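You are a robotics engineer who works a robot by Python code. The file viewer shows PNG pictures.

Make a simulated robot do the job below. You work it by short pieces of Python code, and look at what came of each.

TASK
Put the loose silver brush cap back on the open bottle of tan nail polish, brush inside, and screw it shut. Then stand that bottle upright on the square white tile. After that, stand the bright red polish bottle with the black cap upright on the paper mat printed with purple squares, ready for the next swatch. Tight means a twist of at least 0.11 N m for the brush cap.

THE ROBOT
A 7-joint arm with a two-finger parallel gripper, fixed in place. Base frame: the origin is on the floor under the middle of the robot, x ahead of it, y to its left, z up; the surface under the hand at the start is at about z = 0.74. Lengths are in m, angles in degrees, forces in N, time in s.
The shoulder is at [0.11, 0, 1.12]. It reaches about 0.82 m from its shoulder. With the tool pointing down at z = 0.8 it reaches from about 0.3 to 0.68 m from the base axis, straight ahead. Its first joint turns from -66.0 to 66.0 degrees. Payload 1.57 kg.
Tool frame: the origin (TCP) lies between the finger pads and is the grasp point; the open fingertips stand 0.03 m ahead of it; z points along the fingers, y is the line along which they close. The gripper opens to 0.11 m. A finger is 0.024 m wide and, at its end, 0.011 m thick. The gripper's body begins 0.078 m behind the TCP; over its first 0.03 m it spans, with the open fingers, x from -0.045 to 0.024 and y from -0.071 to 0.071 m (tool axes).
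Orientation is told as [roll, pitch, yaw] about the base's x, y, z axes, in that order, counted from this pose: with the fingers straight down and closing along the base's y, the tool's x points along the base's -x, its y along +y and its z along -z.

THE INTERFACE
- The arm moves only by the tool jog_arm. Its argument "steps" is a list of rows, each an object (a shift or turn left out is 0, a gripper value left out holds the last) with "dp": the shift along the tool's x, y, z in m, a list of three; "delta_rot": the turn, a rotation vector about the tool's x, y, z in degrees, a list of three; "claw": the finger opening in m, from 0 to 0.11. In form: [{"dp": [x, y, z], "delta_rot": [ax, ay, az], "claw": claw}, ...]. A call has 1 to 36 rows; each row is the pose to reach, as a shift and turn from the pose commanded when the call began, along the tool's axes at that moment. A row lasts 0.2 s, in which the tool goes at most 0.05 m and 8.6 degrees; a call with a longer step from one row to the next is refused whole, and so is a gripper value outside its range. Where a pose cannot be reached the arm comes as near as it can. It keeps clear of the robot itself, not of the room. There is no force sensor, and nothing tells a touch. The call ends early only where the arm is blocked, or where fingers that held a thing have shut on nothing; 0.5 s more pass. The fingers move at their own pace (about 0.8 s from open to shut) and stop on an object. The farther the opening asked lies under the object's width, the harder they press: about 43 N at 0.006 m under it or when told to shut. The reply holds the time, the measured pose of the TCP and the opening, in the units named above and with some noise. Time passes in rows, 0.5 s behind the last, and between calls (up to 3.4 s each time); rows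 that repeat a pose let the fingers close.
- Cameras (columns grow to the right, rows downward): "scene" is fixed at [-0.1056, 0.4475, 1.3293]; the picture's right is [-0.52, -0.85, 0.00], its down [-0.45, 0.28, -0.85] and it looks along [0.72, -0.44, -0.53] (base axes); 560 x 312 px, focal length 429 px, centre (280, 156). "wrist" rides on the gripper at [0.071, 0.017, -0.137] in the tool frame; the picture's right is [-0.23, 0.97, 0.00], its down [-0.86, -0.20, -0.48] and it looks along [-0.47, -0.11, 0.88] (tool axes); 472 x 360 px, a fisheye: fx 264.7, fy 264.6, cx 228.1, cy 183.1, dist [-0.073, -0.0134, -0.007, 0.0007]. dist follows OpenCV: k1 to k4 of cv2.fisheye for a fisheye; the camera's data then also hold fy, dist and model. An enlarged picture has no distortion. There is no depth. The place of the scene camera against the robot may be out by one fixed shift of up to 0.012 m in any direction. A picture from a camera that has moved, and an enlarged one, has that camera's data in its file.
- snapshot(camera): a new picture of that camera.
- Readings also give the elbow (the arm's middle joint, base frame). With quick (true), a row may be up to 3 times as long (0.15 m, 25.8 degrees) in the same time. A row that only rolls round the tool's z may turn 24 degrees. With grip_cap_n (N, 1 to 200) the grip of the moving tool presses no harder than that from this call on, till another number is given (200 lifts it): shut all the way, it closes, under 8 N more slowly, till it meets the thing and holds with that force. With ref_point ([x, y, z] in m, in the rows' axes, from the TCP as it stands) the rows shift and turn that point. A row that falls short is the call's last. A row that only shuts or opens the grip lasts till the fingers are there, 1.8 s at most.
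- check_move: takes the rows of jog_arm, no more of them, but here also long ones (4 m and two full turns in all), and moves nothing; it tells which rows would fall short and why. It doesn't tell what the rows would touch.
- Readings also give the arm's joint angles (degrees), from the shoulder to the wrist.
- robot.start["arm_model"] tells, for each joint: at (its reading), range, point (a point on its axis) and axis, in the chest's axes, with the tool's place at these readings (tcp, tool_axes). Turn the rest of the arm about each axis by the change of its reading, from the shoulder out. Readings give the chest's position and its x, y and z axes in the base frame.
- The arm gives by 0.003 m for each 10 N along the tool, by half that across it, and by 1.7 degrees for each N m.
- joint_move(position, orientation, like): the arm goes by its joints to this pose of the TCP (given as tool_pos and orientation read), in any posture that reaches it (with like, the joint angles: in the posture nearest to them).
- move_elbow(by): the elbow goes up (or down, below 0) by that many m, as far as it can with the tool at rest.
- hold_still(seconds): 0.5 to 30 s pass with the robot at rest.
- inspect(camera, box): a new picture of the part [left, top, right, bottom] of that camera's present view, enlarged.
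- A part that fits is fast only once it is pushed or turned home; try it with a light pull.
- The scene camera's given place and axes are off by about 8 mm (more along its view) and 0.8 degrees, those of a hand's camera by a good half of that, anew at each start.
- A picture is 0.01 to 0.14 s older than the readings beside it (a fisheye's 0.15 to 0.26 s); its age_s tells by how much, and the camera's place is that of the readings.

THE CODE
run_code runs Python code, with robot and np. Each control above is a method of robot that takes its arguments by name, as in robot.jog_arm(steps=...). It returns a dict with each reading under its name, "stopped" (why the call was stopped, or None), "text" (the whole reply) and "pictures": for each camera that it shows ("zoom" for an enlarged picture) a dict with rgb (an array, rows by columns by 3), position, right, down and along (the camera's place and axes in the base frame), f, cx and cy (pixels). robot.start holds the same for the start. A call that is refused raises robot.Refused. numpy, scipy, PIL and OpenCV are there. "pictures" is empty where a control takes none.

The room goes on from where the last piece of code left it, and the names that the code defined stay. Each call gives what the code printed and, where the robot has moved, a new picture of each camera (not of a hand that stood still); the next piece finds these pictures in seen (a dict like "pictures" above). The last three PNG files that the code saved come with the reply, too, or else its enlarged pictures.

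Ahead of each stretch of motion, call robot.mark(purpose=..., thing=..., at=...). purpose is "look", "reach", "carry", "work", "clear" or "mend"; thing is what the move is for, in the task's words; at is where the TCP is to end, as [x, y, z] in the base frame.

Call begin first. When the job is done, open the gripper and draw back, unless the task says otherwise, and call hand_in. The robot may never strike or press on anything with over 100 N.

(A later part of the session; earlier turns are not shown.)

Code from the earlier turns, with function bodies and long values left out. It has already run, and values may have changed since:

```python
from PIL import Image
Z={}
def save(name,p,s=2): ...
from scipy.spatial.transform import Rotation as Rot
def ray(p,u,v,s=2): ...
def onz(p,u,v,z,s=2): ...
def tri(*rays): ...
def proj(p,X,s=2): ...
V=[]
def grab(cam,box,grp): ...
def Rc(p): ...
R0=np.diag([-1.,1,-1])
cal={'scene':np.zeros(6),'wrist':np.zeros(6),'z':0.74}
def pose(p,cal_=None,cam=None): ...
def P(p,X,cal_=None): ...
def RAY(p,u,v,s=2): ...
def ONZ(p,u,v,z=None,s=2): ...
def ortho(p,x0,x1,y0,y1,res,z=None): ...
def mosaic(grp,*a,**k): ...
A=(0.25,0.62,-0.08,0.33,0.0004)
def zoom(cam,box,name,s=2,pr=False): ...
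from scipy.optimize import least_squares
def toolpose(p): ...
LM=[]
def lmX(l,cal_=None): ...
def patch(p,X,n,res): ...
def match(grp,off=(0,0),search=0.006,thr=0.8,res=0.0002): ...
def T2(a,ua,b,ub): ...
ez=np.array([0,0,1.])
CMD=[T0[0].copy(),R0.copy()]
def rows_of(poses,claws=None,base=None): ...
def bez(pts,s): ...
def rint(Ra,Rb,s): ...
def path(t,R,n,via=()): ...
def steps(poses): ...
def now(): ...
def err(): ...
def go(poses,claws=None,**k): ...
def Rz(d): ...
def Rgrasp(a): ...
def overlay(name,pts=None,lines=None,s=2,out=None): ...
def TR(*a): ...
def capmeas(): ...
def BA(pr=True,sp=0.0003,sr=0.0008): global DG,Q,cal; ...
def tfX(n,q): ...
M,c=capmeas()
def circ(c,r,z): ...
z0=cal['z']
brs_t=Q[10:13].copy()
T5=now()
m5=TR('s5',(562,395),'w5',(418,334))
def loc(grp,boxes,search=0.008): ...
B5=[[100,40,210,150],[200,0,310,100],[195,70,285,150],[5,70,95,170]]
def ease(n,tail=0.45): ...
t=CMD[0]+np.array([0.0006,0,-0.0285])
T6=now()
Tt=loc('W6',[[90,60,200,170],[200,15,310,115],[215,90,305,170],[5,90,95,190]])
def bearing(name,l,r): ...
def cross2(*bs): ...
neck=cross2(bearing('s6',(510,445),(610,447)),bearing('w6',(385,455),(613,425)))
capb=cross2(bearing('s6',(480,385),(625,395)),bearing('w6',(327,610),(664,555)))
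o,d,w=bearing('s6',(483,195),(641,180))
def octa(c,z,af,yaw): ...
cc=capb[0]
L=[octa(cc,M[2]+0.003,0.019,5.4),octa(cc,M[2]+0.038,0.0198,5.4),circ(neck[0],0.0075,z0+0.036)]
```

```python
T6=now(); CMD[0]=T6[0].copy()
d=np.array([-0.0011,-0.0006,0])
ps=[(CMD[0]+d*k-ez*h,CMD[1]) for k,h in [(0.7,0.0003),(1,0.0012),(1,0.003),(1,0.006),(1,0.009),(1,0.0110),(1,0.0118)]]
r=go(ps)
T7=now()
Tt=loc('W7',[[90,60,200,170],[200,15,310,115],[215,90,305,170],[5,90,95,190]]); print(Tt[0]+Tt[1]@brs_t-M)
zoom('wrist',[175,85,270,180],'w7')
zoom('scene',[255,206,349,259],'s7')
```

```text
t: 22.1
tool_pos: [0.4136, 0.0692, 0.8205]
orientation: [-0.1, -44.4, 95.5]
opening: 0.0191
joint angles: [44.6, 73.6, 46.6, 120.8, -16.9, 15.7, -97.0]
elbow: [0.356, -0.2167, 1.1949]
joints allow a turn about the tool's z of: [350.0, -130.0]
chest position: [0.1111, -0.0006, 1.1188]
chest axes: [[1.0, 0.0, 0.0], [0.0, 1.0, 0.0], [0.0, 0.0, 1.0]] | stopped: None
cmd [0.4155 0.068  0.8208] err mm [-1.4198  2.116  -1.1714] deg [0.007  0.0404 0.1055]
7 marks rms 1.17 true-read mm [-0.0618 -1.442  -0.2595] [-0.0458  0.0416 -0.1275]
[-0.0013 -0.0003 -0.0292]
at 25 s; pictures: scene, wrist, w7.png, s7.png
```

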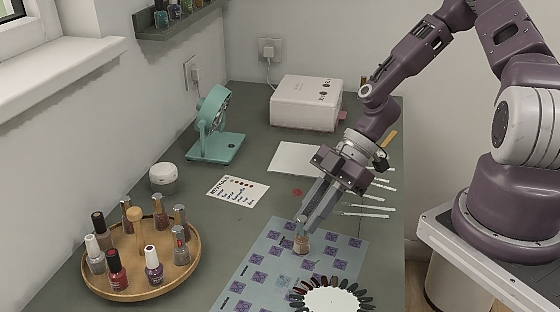

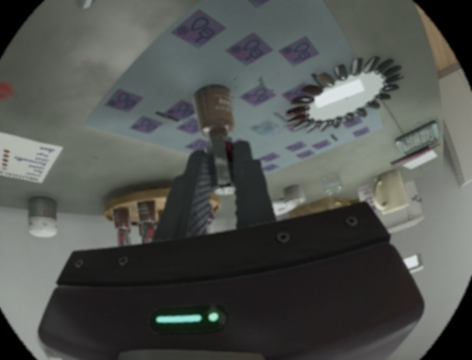

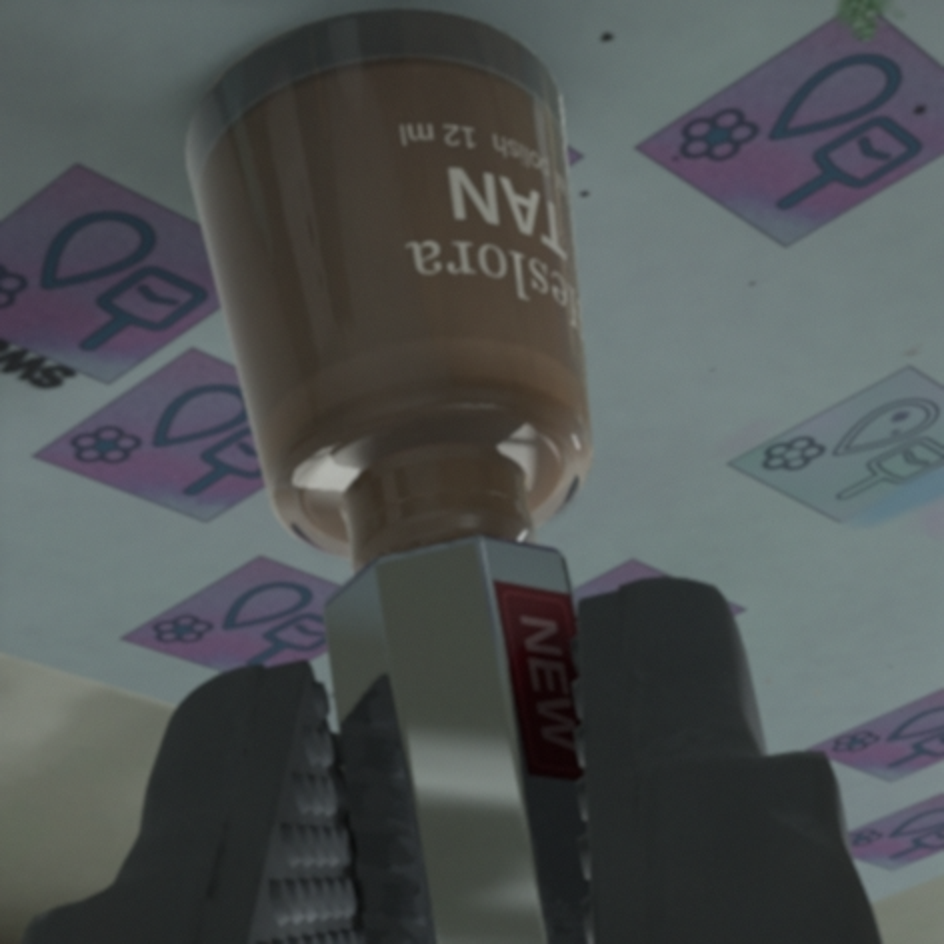

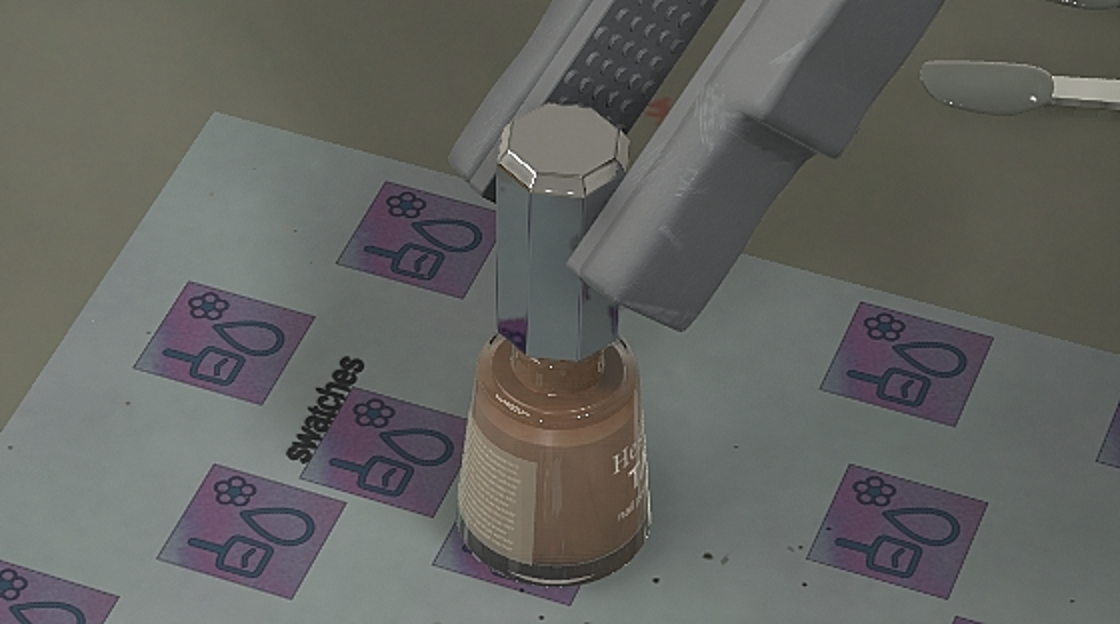

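```python
bot=cross2(bearing('s7',(456,515),(652,520)),bearing('w7',(186,140),(566,105))); print(bot)
capb=cross2(bearing('s7',(497,328),(620,335)),bearing('w7',(324,608),(568,560))); print(capb)
cc=capb[0]
L=[octa(cc,M[2]-0.010,0.0186,5.4),octa(cc,M[2]+0.026,0.0167,5.4),circ(M,0.016,z0+0.002)]
overlay('s7',lines=L,out='o1');overlay('w7',lines=L,out='o2')
AM=robot.start['arm_model']; chest=np.array([0.1111,-0.0006,1.1188])
def FK(q):
    R=np.eye(3);t=np.zeros(3);pts=[]
    for i in range(7):
        ax=np.array(AM['axis'][i]);ax/=np.linalg.norm(ax);pt=np.array(AM['point'][i])
        pts.append(R@pt+t+chest)
        Ri_=Rot.from_rotvec(ax*np.radians(q[i]-AM['at'][i])).as_matrix()
        t=t+R@(pt-Ri_@pt);R=R@Ri_
    return R@np.array(AM['tcp'])+t+chest,R@np.array(AM['tool_axes']).T,pts
def IK(t,R,q):
    q=np.array(q,float)
    def f(x):
        t2,R2,_=FK(x); return np.concatenate([(t2-t)*1000,np.degrees(Rot.from_matrix(R2@R.T).as_rotvec())*5,(x-q)*0.05])
    rg=np.array(AM['range'])
    s=least_squares(f,np.clip(q,rg[:,0]+.01,rg[:,1]-.01),bounds=(rg[:,0],rg[:,1])); return s.x,np.abs(s.fun[:6]).max()
print(r.keys())
q=r['joint angles'] if 'joint angles' in r else r['joint_angles']
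print(FK(q)[0])
tu=np.array([M[0],M[1],0.823]);Ru=Rz(95.4)@R0
for t_,R_ in path(tu,Ru,8): q,e=IK(t_,R_,q)
print(q,e)
```

```text
(array([0.4118, 0.089 ]), [0.0323, 0.0319])
(array([0.4123, 0.0892]), [0.0198, 0.0195])
dict_keys(['stopped', 'text', 't', 'tool_pos', 'orientation', 'opening', 'joint angles', 'elbow', "joints allow a turn about the tool's z of", 'chest position', 'chest axes', 'pictures'])
[0.4156 0.0683 0.8188]
[-24.9818  52.3664  -0.1508 126.2509   5.0167   1.3833 -75.5326] 0.001527743641871013
at 25 s; pictures: o1.png, o2.png
```

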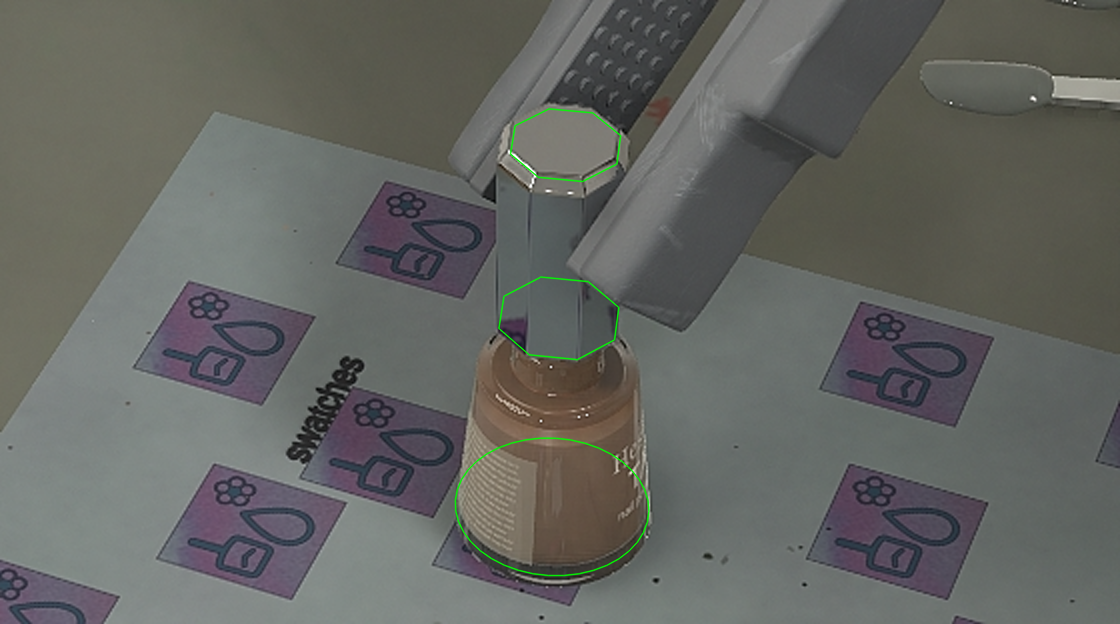

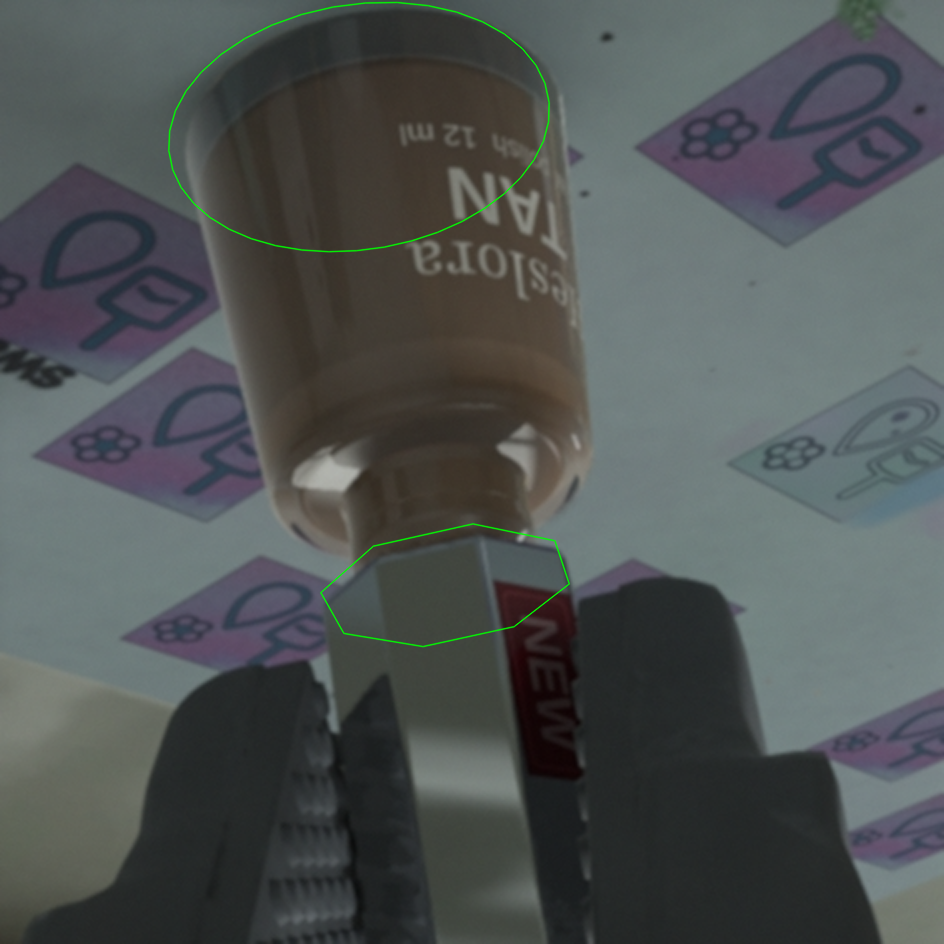

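```python
T7=now(); CMD[0]=T7[0].copy()
B=np.array([0.4122,0.0890,0])
def Rt(yaw,tilt=0): return Rz(yaw)@Rot.from_rotvec([0,np.radians(tilt),0]).as_matrix()@R0
print(np.degrees(Rot.from_matrix(Rt(95.4,-44.45).T@CMD[1]).as_rotvec()))
t1=CMD[0]-0.001*ez
ps=[(t1,CMD[1]),(t1,CMD[1])]; cl=[None,0.05]
off=t1-B; off[2]=0
for s in ease(18,0.35):
    ps.append((B+Rz(90*s)@off*(1-s)+ez*(t1[2]+(0.821-t1[2])*s),Rt(95.4+90*s,-44.45*(1-s)))); cl.append(None)
print(steps(ps))
chk=robot.check_move(steps=rows_of(ps+[(ps[-1][0],Rt(185.4-k)) for k in (60,120,180,240,300,330)]))['text']; print(chk)
if 'every row' in chk and steps(ps)[1]<8.6:
    robot.mark(purpose='reach',thing='silver brush cap, upright grip to screw it',at=ps[-1][0].tolist())
    r=go(ps,cl)
    T8=now()
    zoom('wrist',[150,90,310,240],'w8')
    zoom('scene',[255,206,349,259],'s8')
```

```text
[0.0233 0.0023 0.0261]
(np.float64(0.0022538385756318783), np.float64(7.473879860425918))
every row is in reach
t: 29.4
tool_pos: [0.412, 0.0893, 0.8214]
orientation: [0.1, -0.2, -174.6]
opening: 0.0502
joint angles: [-31.5, 53.3, -13.1, 135.4, -53.3, -13.0, -109.3]
elbow: [0.359, 0.144, 1.2993]
joints allow a turn about the tool's z of: [360.0, -80.0]
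chest position: [0.1111, -0.0006, 1.1188]
chest axes: [[1.0, 0.0, 0.0], [0.0, 1.0, 0.0], [0.0, 0.0, 1.0]] | stopped: None
cmd [0.4122 0.089  0.821 ] err mm [0.3952 1.7507 1.8963] deg [-0.1245  0.0146 -0.0836]
at 29 s; pictures: scene, wrist, w8.png, s8.png
```

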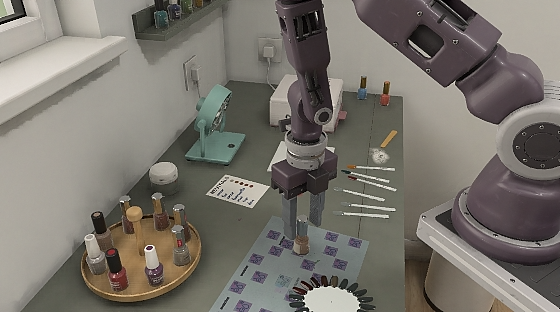

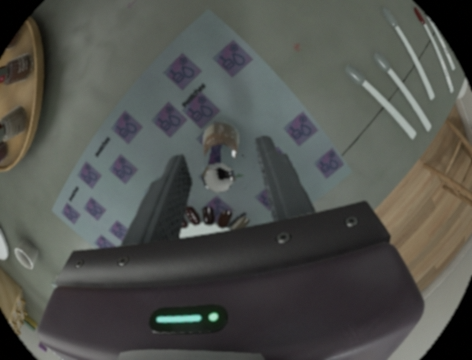

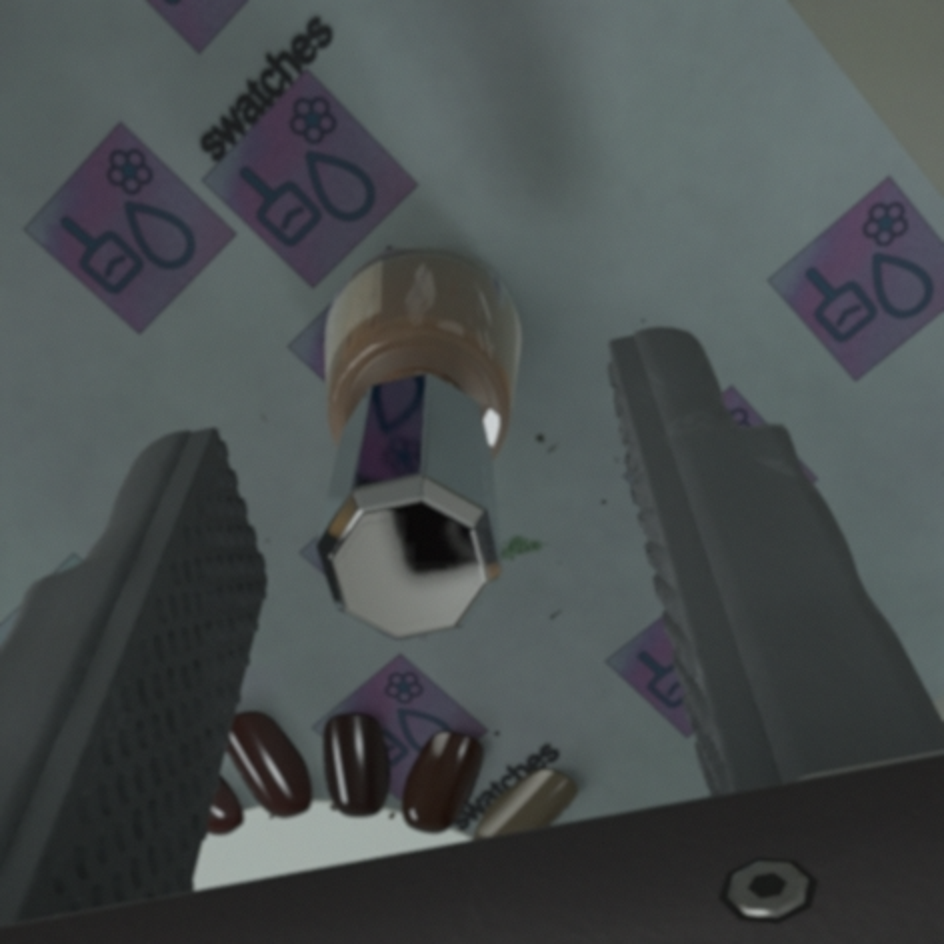

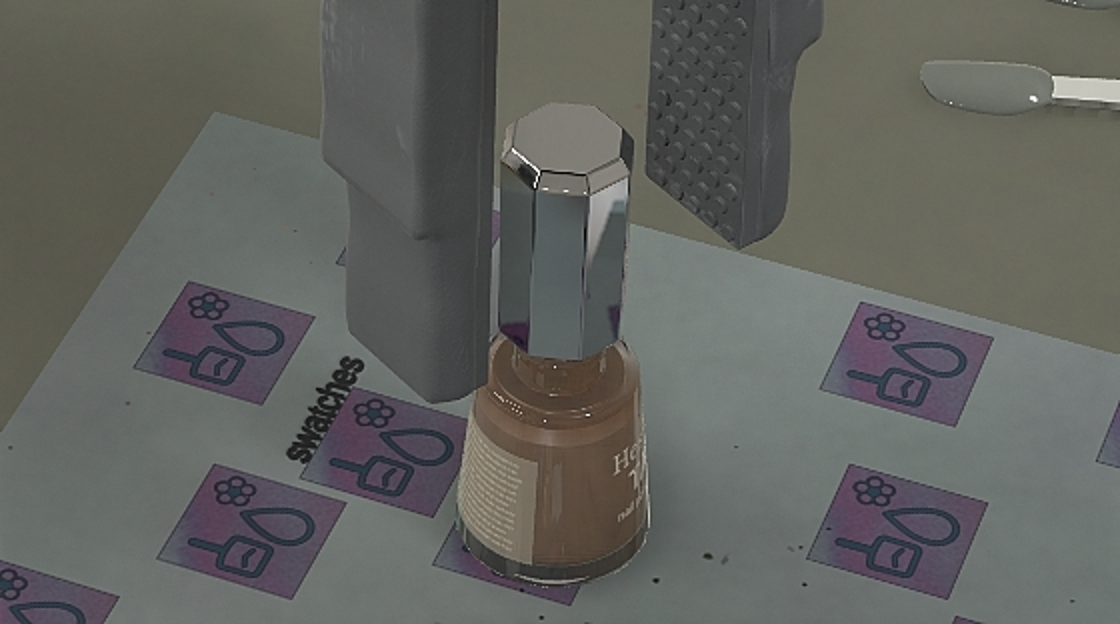

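```python
B8=[[150,30,260,140],[100,90,200,190],[270,100,360,190],[55,140,135,220]]
Tt=loc('W8',B8)
zoom('wrist',[175,115,265,205],'w8')
zoom('scene',[255,206,349,259],'s8')
T8=err()
Tt=loc('W8',B8)
print(Tt[0])
```

```text
12 marks rms 0.56 true-read mm [ 0.0654 -3.6723 -1.2545] [ 0.0702 -0.0108 -0.1088]
cmd [0.4122 0.089  0.821 ] err mm [0.3952 1.7507 1.8963] deg [-0.1245  0.0146 -0.0836]
12 marks rms 0.56 true-read mm [ 0.063  -3.6728 -1.2558] [ 0.0705 -0.0119 -0.109 ]
[0.4127 0.0871 0.8216]
at 29 s; pictures: w8.png, s8.png
```

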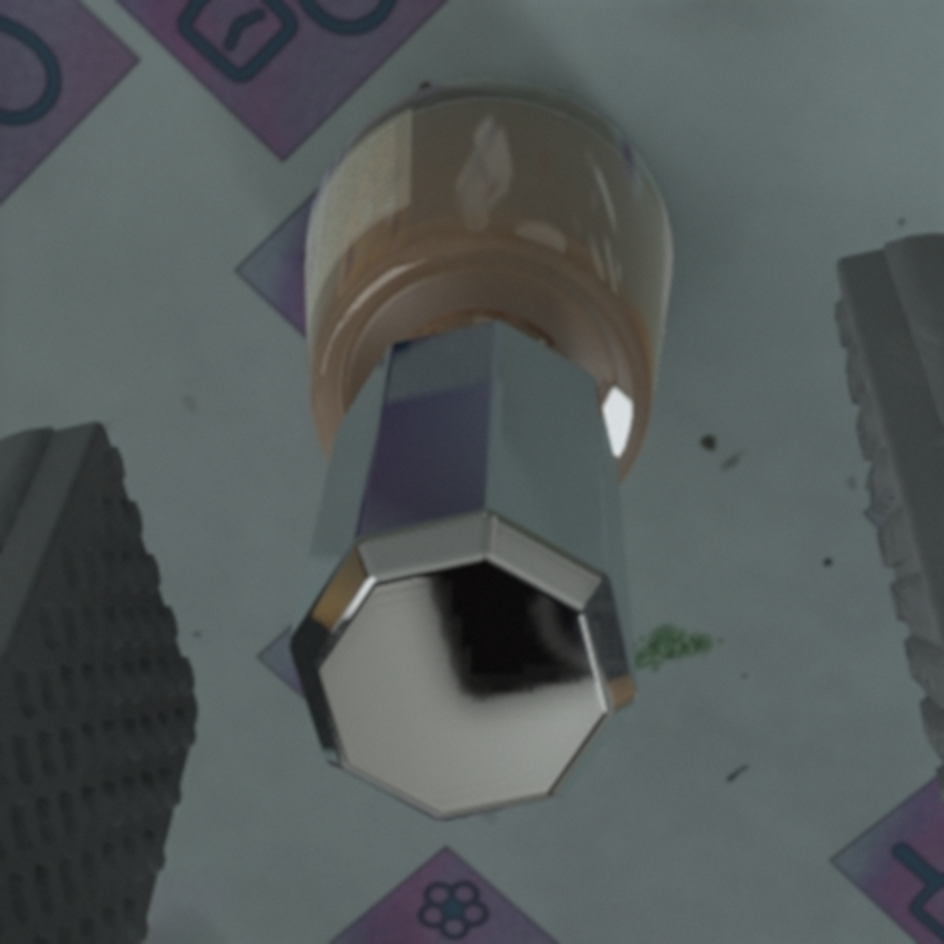

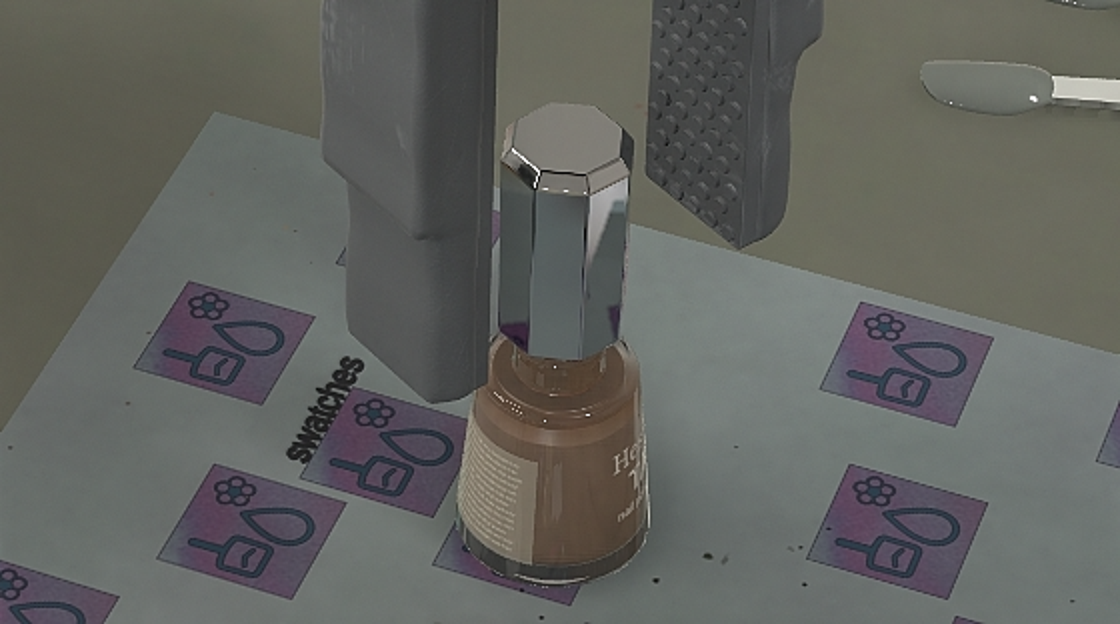

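```python
def intool(name,uv,zt):
    p=Z[name];T=toolpose(p);o,d=RAY(p,*uv);o=T[1].T@(o-T[0]);d=T[1].T@d; return o+d*(zt-o[2])/d[2]
vs=[(372,581),(487,559),(583,612),(608,710),(551,794),(444,817),(342,766),(319,669)]
for zt in (-0.001,0.001):
    o8=np.array([intool('w8',v,zt) for v in vs]); c8=o8.mean(0); print(c8,np.linalg.norm(o8-c8,axis=1).mean()*2*np.cos(np.pi/8),(np.degrees(np.arctan2(*(o8-c8)[:,[1,0]].T))%45).mean())
print('fingers',intool('w8',(102,424),0.0284),intool('w8',(838,262),0.0284),intool('w8',(196,700),0.0284))
print('cap top (scene)',ONZ(Z['s8'],568,138,0.8213))
def pads(T,op):
    return [np.array([T[0]+T[1]@np.array([x,s*(op/2+0.0007),z]) for x,z in [(Q[7],-0.02),(Q[7],Q[9]),(-Q[7],Q[9]),(-Q[7],-0.02)]]) for s in (1,-1)]
overlay('s8',lines=pads(Tt,0.0502),out='o1');overlay('s8',lines=pads(T8,0.0502),out='o2')
```

```text
[-0.0002 -0.0019 -0.001 ] 0.016613180934880508 22.194689021197846
[-0.0012 -0.0022  0.001 ] 0.01684546304273313 22.194689021197846
fingers [ 0.0108 -0.0259  0.0284] [0.0109 0.0259 0.0284] [-0.0115 -0.0258  0.0284]
cap top (scene) [0.413  0.0883 0.8213]
at 29 s; pictures: o1.png, o2.png
```

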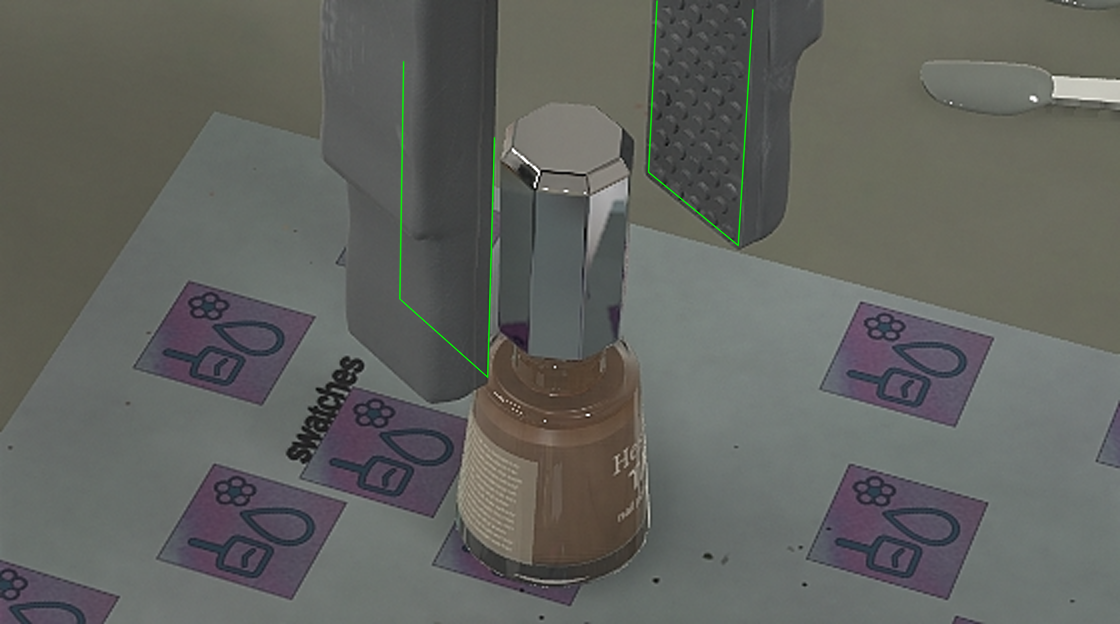

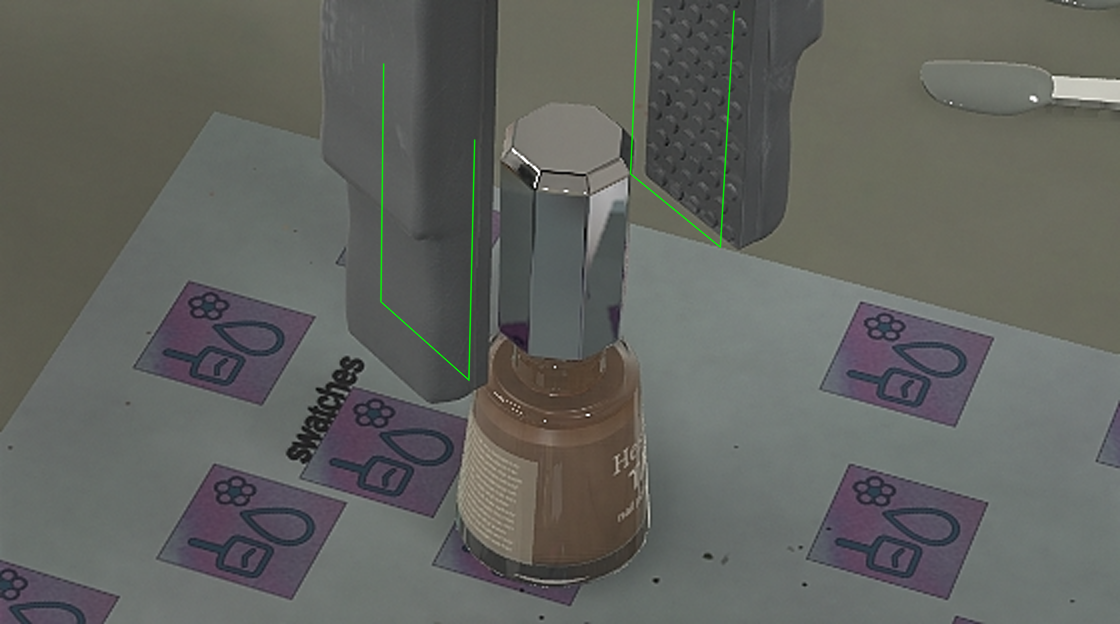

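```python
CMD[0]=Tt[0].copy()
def go(poses,claws=None,**k):
    r=robot.jog_arm(steps=rows_of(poses,claws),**k)
    CMD[0],CMD[1]=poses[-1][0].copy(),poses[-1][1].copy()
    print(r['text'].split('chest position')[0],'| stopped:',r['stopped']); err(); return r
tc=CMD[0]+CMD[1]@np.array([-0.0005,-0.0018,0])
robot.mark(purpose='work',thing='silver brush cap: screw it shut',at=(tc-0.003*ez).tolist())
r=go([(tc,CMD[1]),(tc,CMD[1])],[0.035,0.0],grip_cap_n=200)
Tt9=loc('W9',B8); print(Tt9[0])
zoom('wrist',[175,115,265,205],'w9')
zoom('scene',[255,206,349,259],'s9')
```

```text
t: 30.3
tool_pos: [0.4126, 0.0891, 0.8211]
orientation: [0.2, -0.2, -174.6]
opening: 0.0188
joint angles: [-31.8, 53.5, -13.1, 135.3, -53.0, -13.0, -109.2]
elbow: [0.3568, 0.1444, 1.2976]
joints allow a turn about the tool's z of: [360.0, -80.0]
 | stopped: None
cmd [0.412  0.0888 0.8216] err mm [-0.7215  1.1851 -0.1291] deg [-0.1783  0.1919 -0.0721]
12 marks rms 0.56 true-read mm [ 1.2279 -0.7219 -0.825 ] [-0.0227 -0.1359 -0.0435]
[0.4125 0.0893 0.8207]
at 30 s; pictures: scene, wrist, w9.png, s9.png
```

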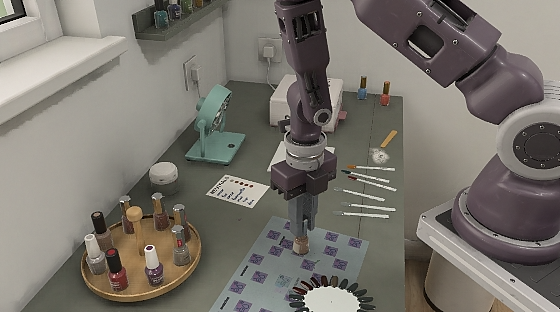

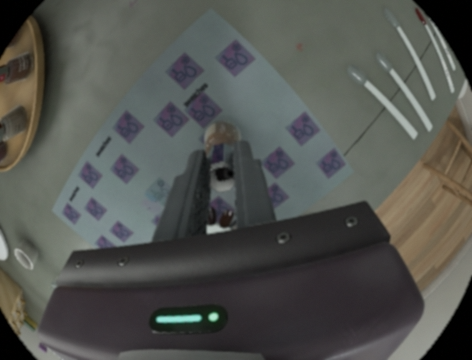

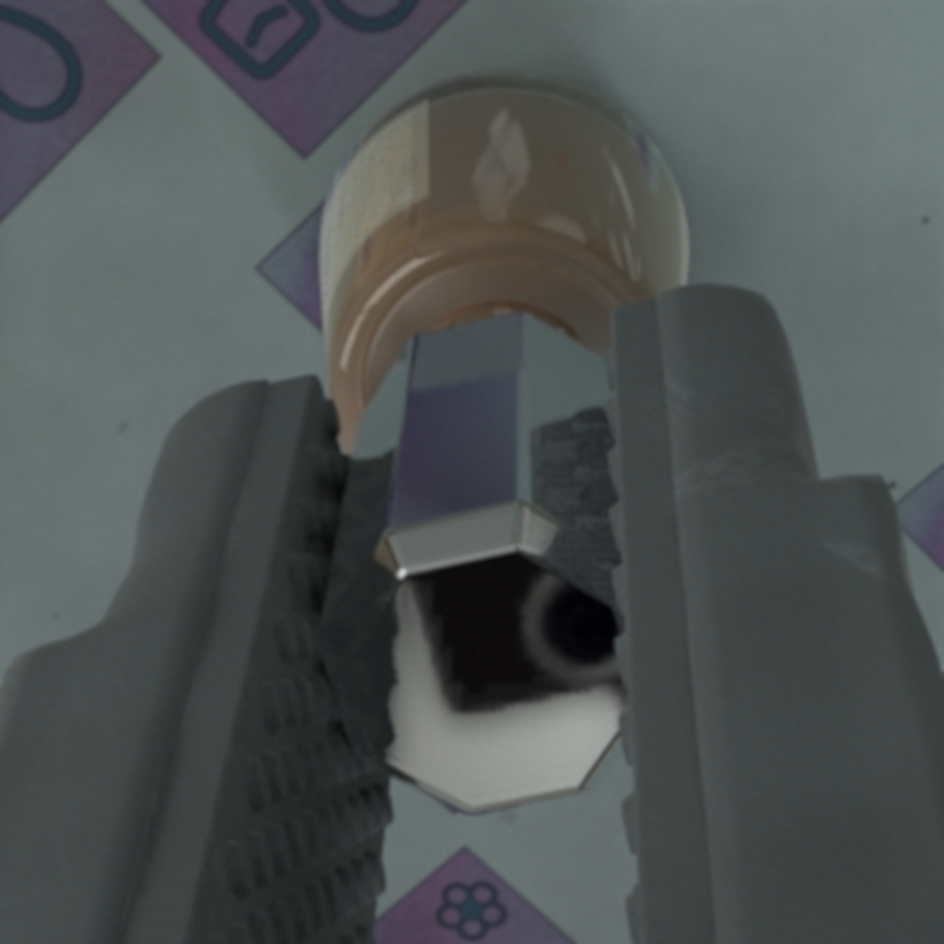

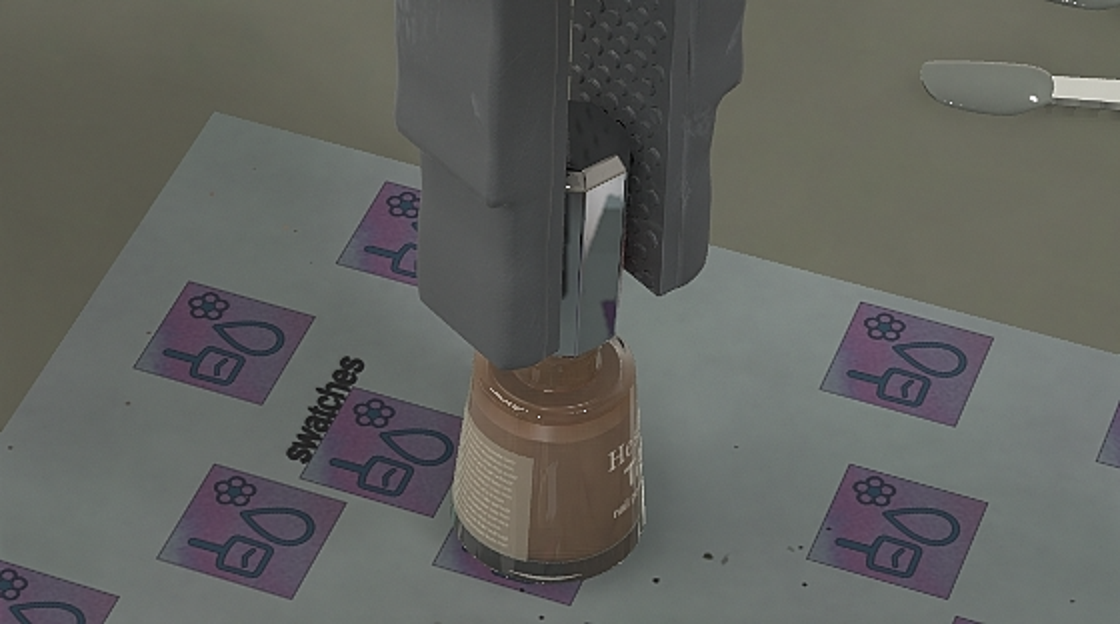

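```python
Rs=CMD[1].copy(); ts=CMD[0].copy()
def trap(n,a=2.5,b=3.5):
    i=np.arange(n)+0.5; v=np.clip(np.minimum(i/a,(n-i)/b),0,1); return np.cumsum(v)/v.sum()
S=trap(28)
ps=[(ts-ez*(0.0035*min(1,(k+1)/2)+0.002*s),Rz(-210*s)@Rs) for k,s in enumerate(S)]
print(steps(ps))
r=go(ps)
BALL=[[150,20,260,130],[90,90,190,190],[260,90,360,190],[240,20,340,120]]
Tt10=loc('W10',BALL); print(Tt10[0],Tt10[0]-CMD[0],np.degrees(Rot.from_matrix(Tt10[1]@CMD[1].T).as_rotvec()))
zoom('wrist',[175,115,265,205],'w10')
zoom('scene',[255,206,349,259],'s10')
```

```text
(np.float64(0.0017978359908883412), np.float64(8.371298405466991))
t: 36.2
tool_pos: [0.4116, 0.089, 0.8184]
orientation: [0.2, 0.1, -24.4]
opening: 0.0188
joint angles: [-27.8, 54.3, -6.6, 119.5, 41.5, 8.3, 7.0]
elbow: [0.3673, 0.1305, 1.2969]
joints allow a turn about the tool's z of: [200.0, -290.0]
 | stopped: None
cmd [0.412  0.0888 0.8161] err mm [0.0602 1.7814 3.2375] deg [ 0.0839 -0.0434  0.2153]
numpy/_core/_methods.py:222: RuntimeWarning: Degrees of freedom <= 0 for slice
  ret = _var(a, axis=axis, dtype=dtype, out=out, ddof=ddof,
numpy/_core/_methods.py:180: RuntimeWarning: invalid value encountered in divide
  arrmean = um.true_divide(arrmean, div, out=arrmean,
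numpy/_core/_methods.py:214: RuntimeWarning: invalid value encountered in scalar divide
  ret = ret.dtype.type(ret / rcount)
0 marks rms nan true-read mm [ 0. -0.  0.] [0. 0. 0.]
[0.4121 0.0906 0.8194] [0.0001 0.0018 0.0032] [ 0.0839 -0.0434  0.2153]
at 36 s; pictures: scene, wrist, w10.png, s10.png
```

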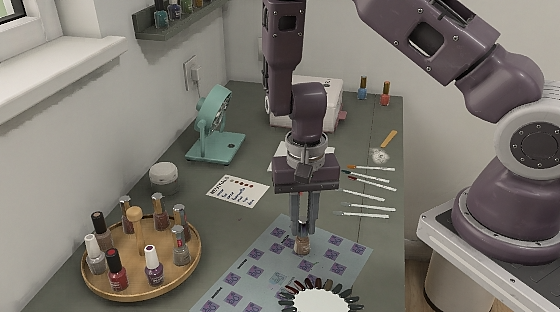

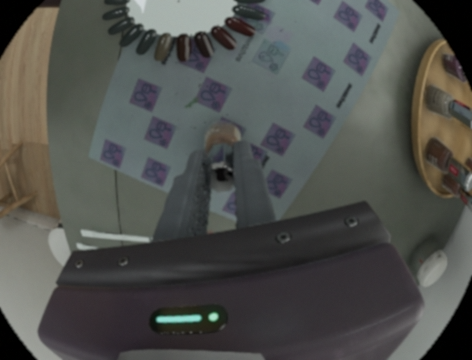

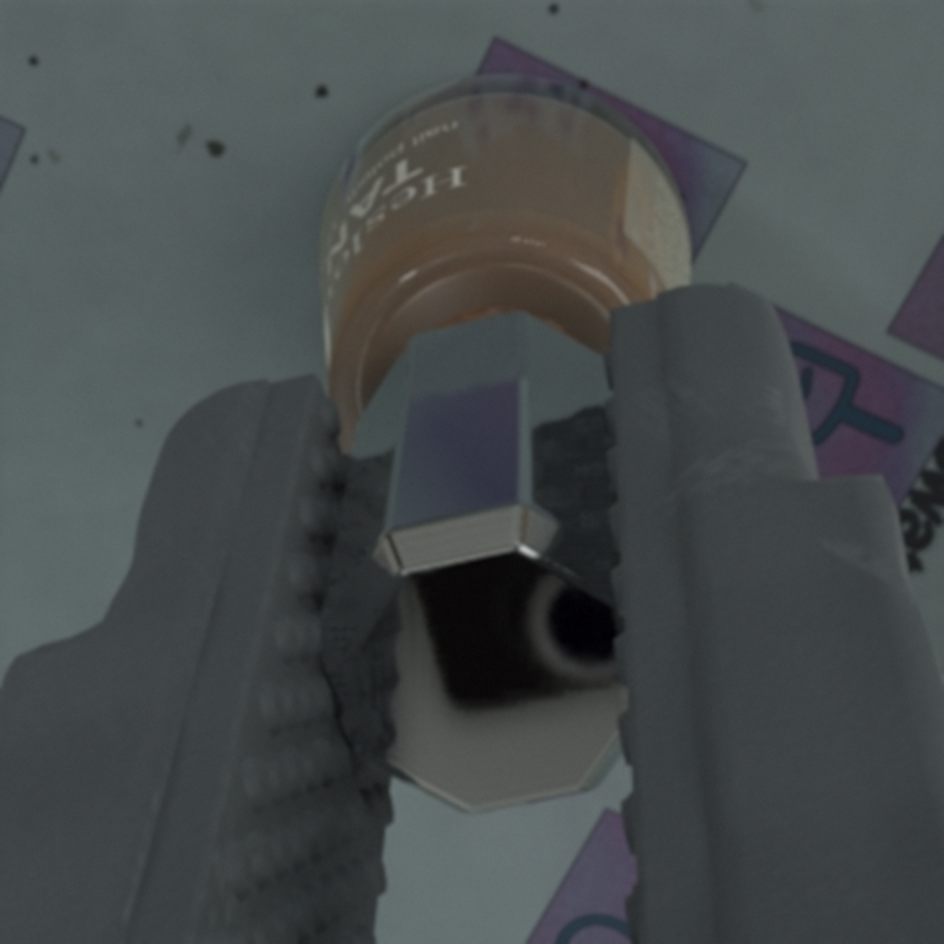

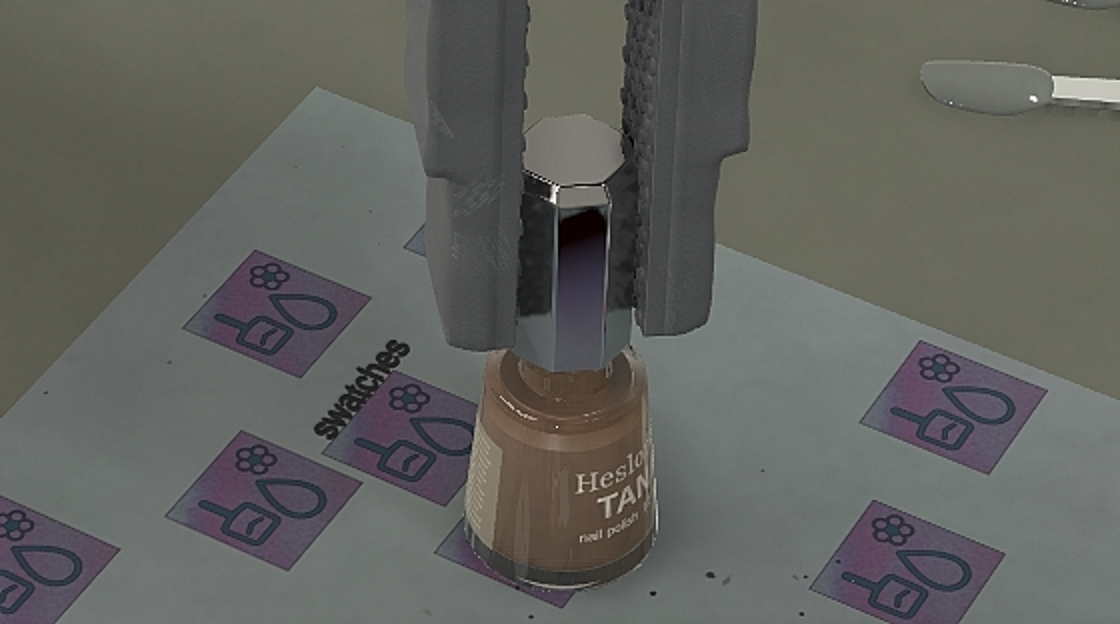

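```python
c_old=ONZ(Z['s9'],215,112); c_new=ONZ(Z['s10'],317,87)
d_old=ONZ(Z['s9'],994,337); d_new=ONZ(Z['s10'],1048,390)
an=lambda v:np.degrees(np.arctan2(v[1],v[0]))
print('mat turn',an(d_new-c_new)-an(d_old-c_old),c_old,c_new)
for b in [[235,205,329,258],[290,222,384,275],[185,259,279,312],[275,259,369,312],[225,235,319,288]]: grab('scene',b,'S2')
Image.fromarray(mosaic('S2',*A)).save('oS2.png')
zoom('scene',[282,208,324,260],'s10b',s=3)
zoom('scene',[160,220,200,270],'s_twin',s=3)
```

```text
mat turn -8.974822094081361 [0.5311 0.0833 0.7406] [0.5275 0.0636 0.7406]
at 36 s; pictures: oS2.png, s10b.png, s_twin.png
```

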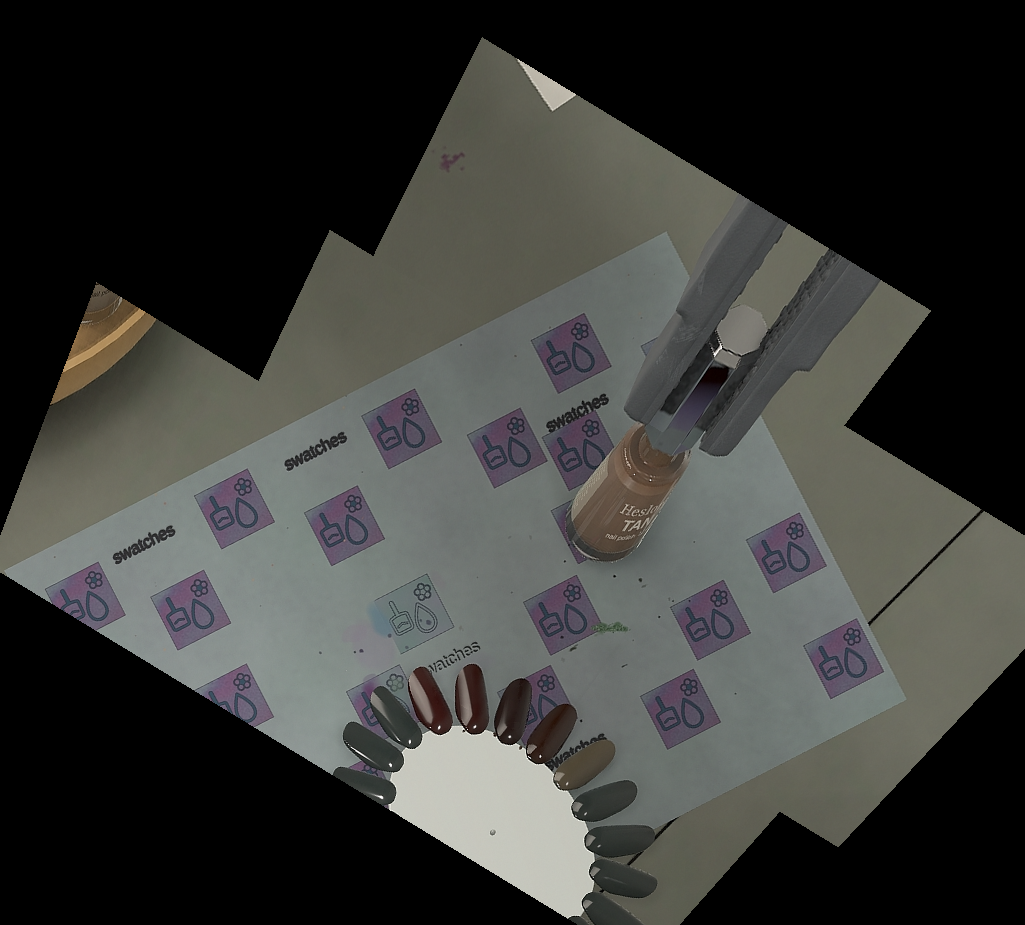

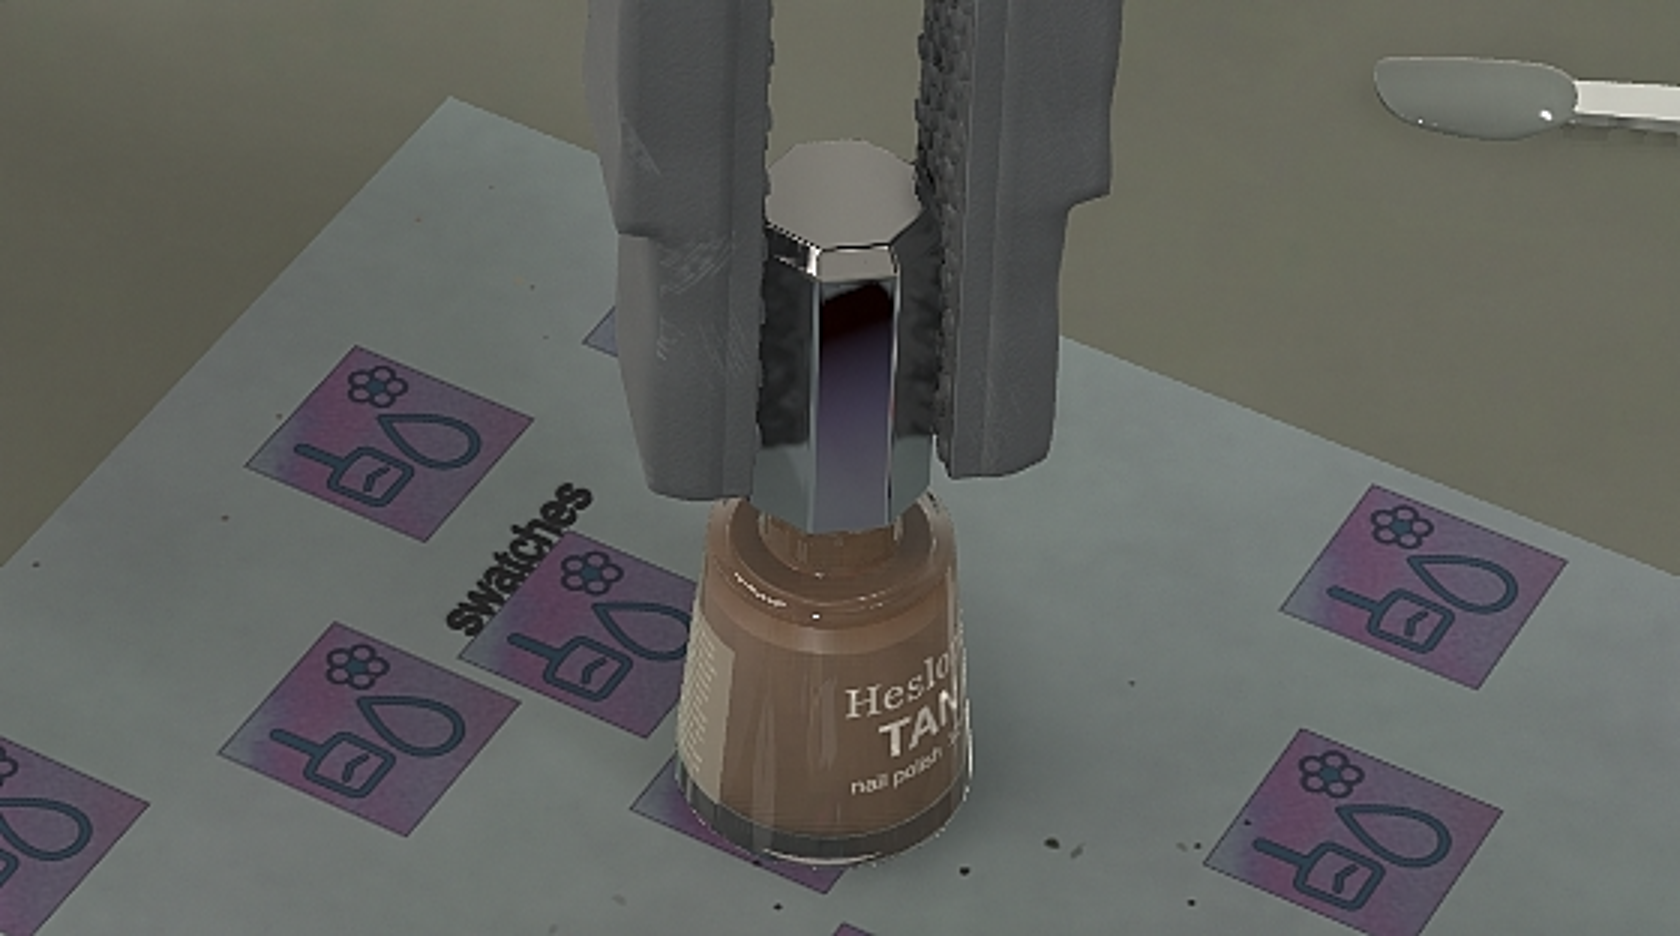

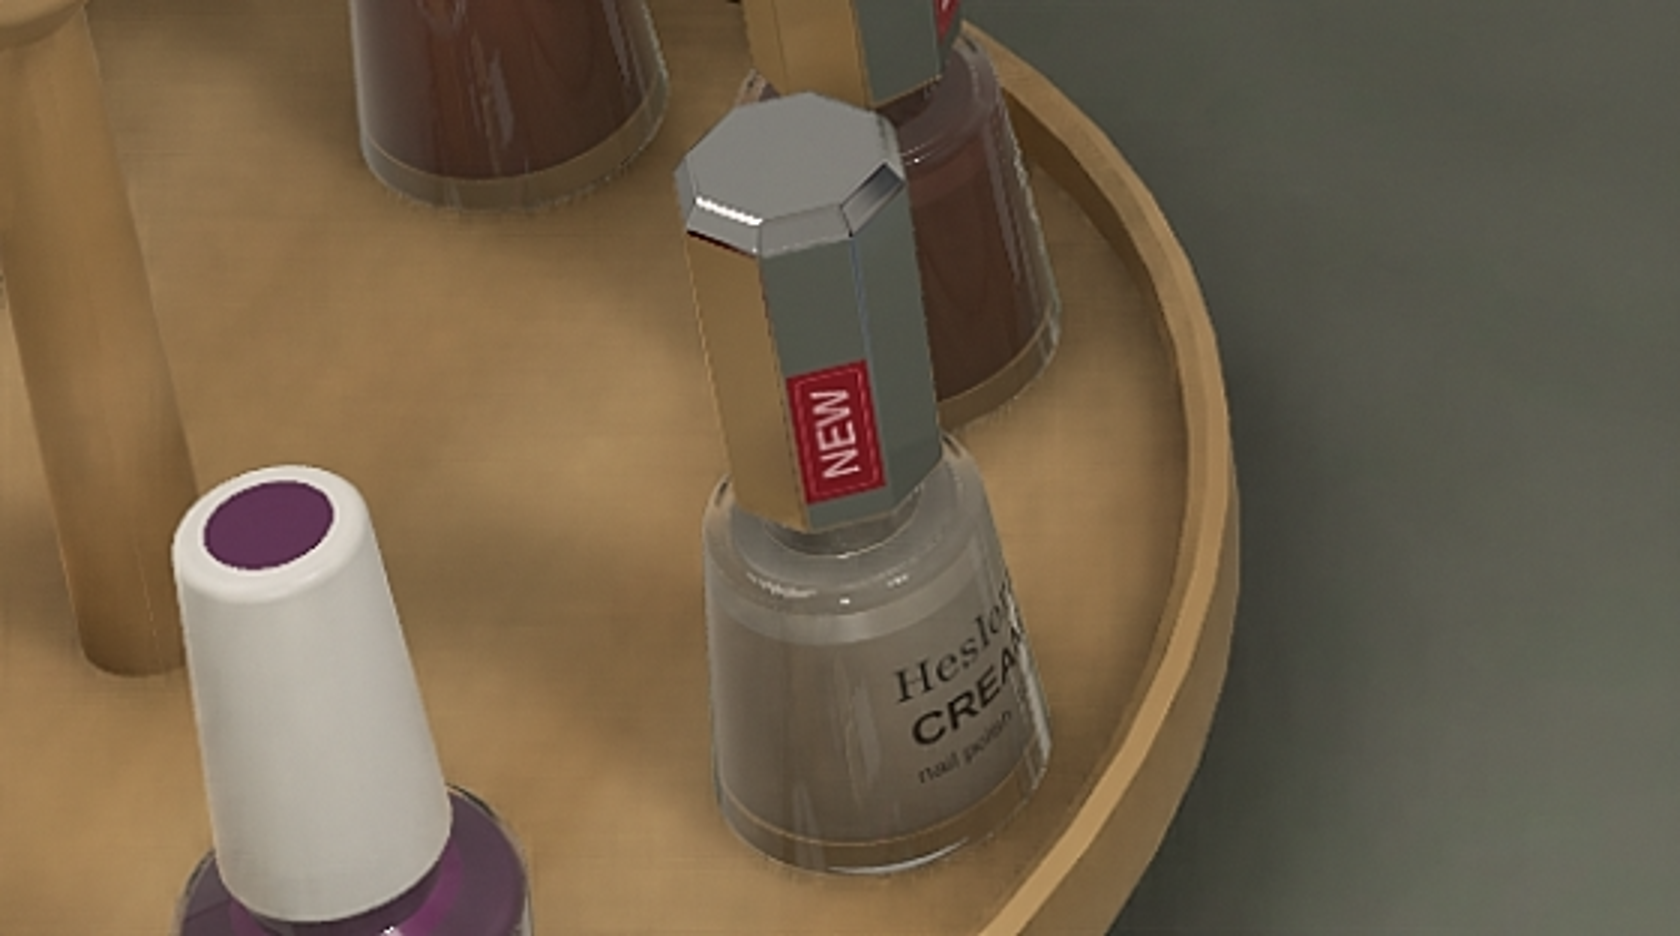

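```python
def height(name,s,front,top,zb,rr=0.0157,zz=0.004):
    # front: front point of the polish's lower edge, on the line of sight to the axis
    p=Z[name];X=ONZ(p,*front,zb+zz,s);o,d=RAY(p,*top,s);h=d[:2]/np.linalg.norm(d[:2])
    dist=(X[:2]-o[:2])@h+rr
    Y=o+d*dist/np.linalg.norm(d[:2]); return Y,Y[2]-zb
print(height('s8',2,(552,565),(568,137),z0))
print(height('s10b',3,(820,835),(844,194),z0))
print(height('s_twin',3,(893,842),(787,155),0.7615))
Y,h=height('s_twin',3,(893,842),(787,155),0.7615)
overlay('s_twin',lines=[circ(Y,0.0157,0.7655),circ(Y,0.0087,Y[2]),circ(Y,0.0075,0.7615+0.035)],s=3,out='o1')
Y,h=height('s10b',3,(820,835),(844,194),z0)
overlay('s10b',lines=[circ(Y,0.0157,z0+0.004),circ(Y,0.0087,Y[2]),circ(Y,0.0075,z0+0.035)],s=3,out='o2')
```

```text
(array([0.4132, 0.0882, 0.8213]), np.float64(0.0807581731525534))
(array([0.4117, 0.0879, 0.8195]), np.float64(0.07891562445131595))
(array([0.4859, 0.3016, 0.8385]), np.float64(0.07700780946520147))
at 36 s; pictures: o1.png, o2.png
```

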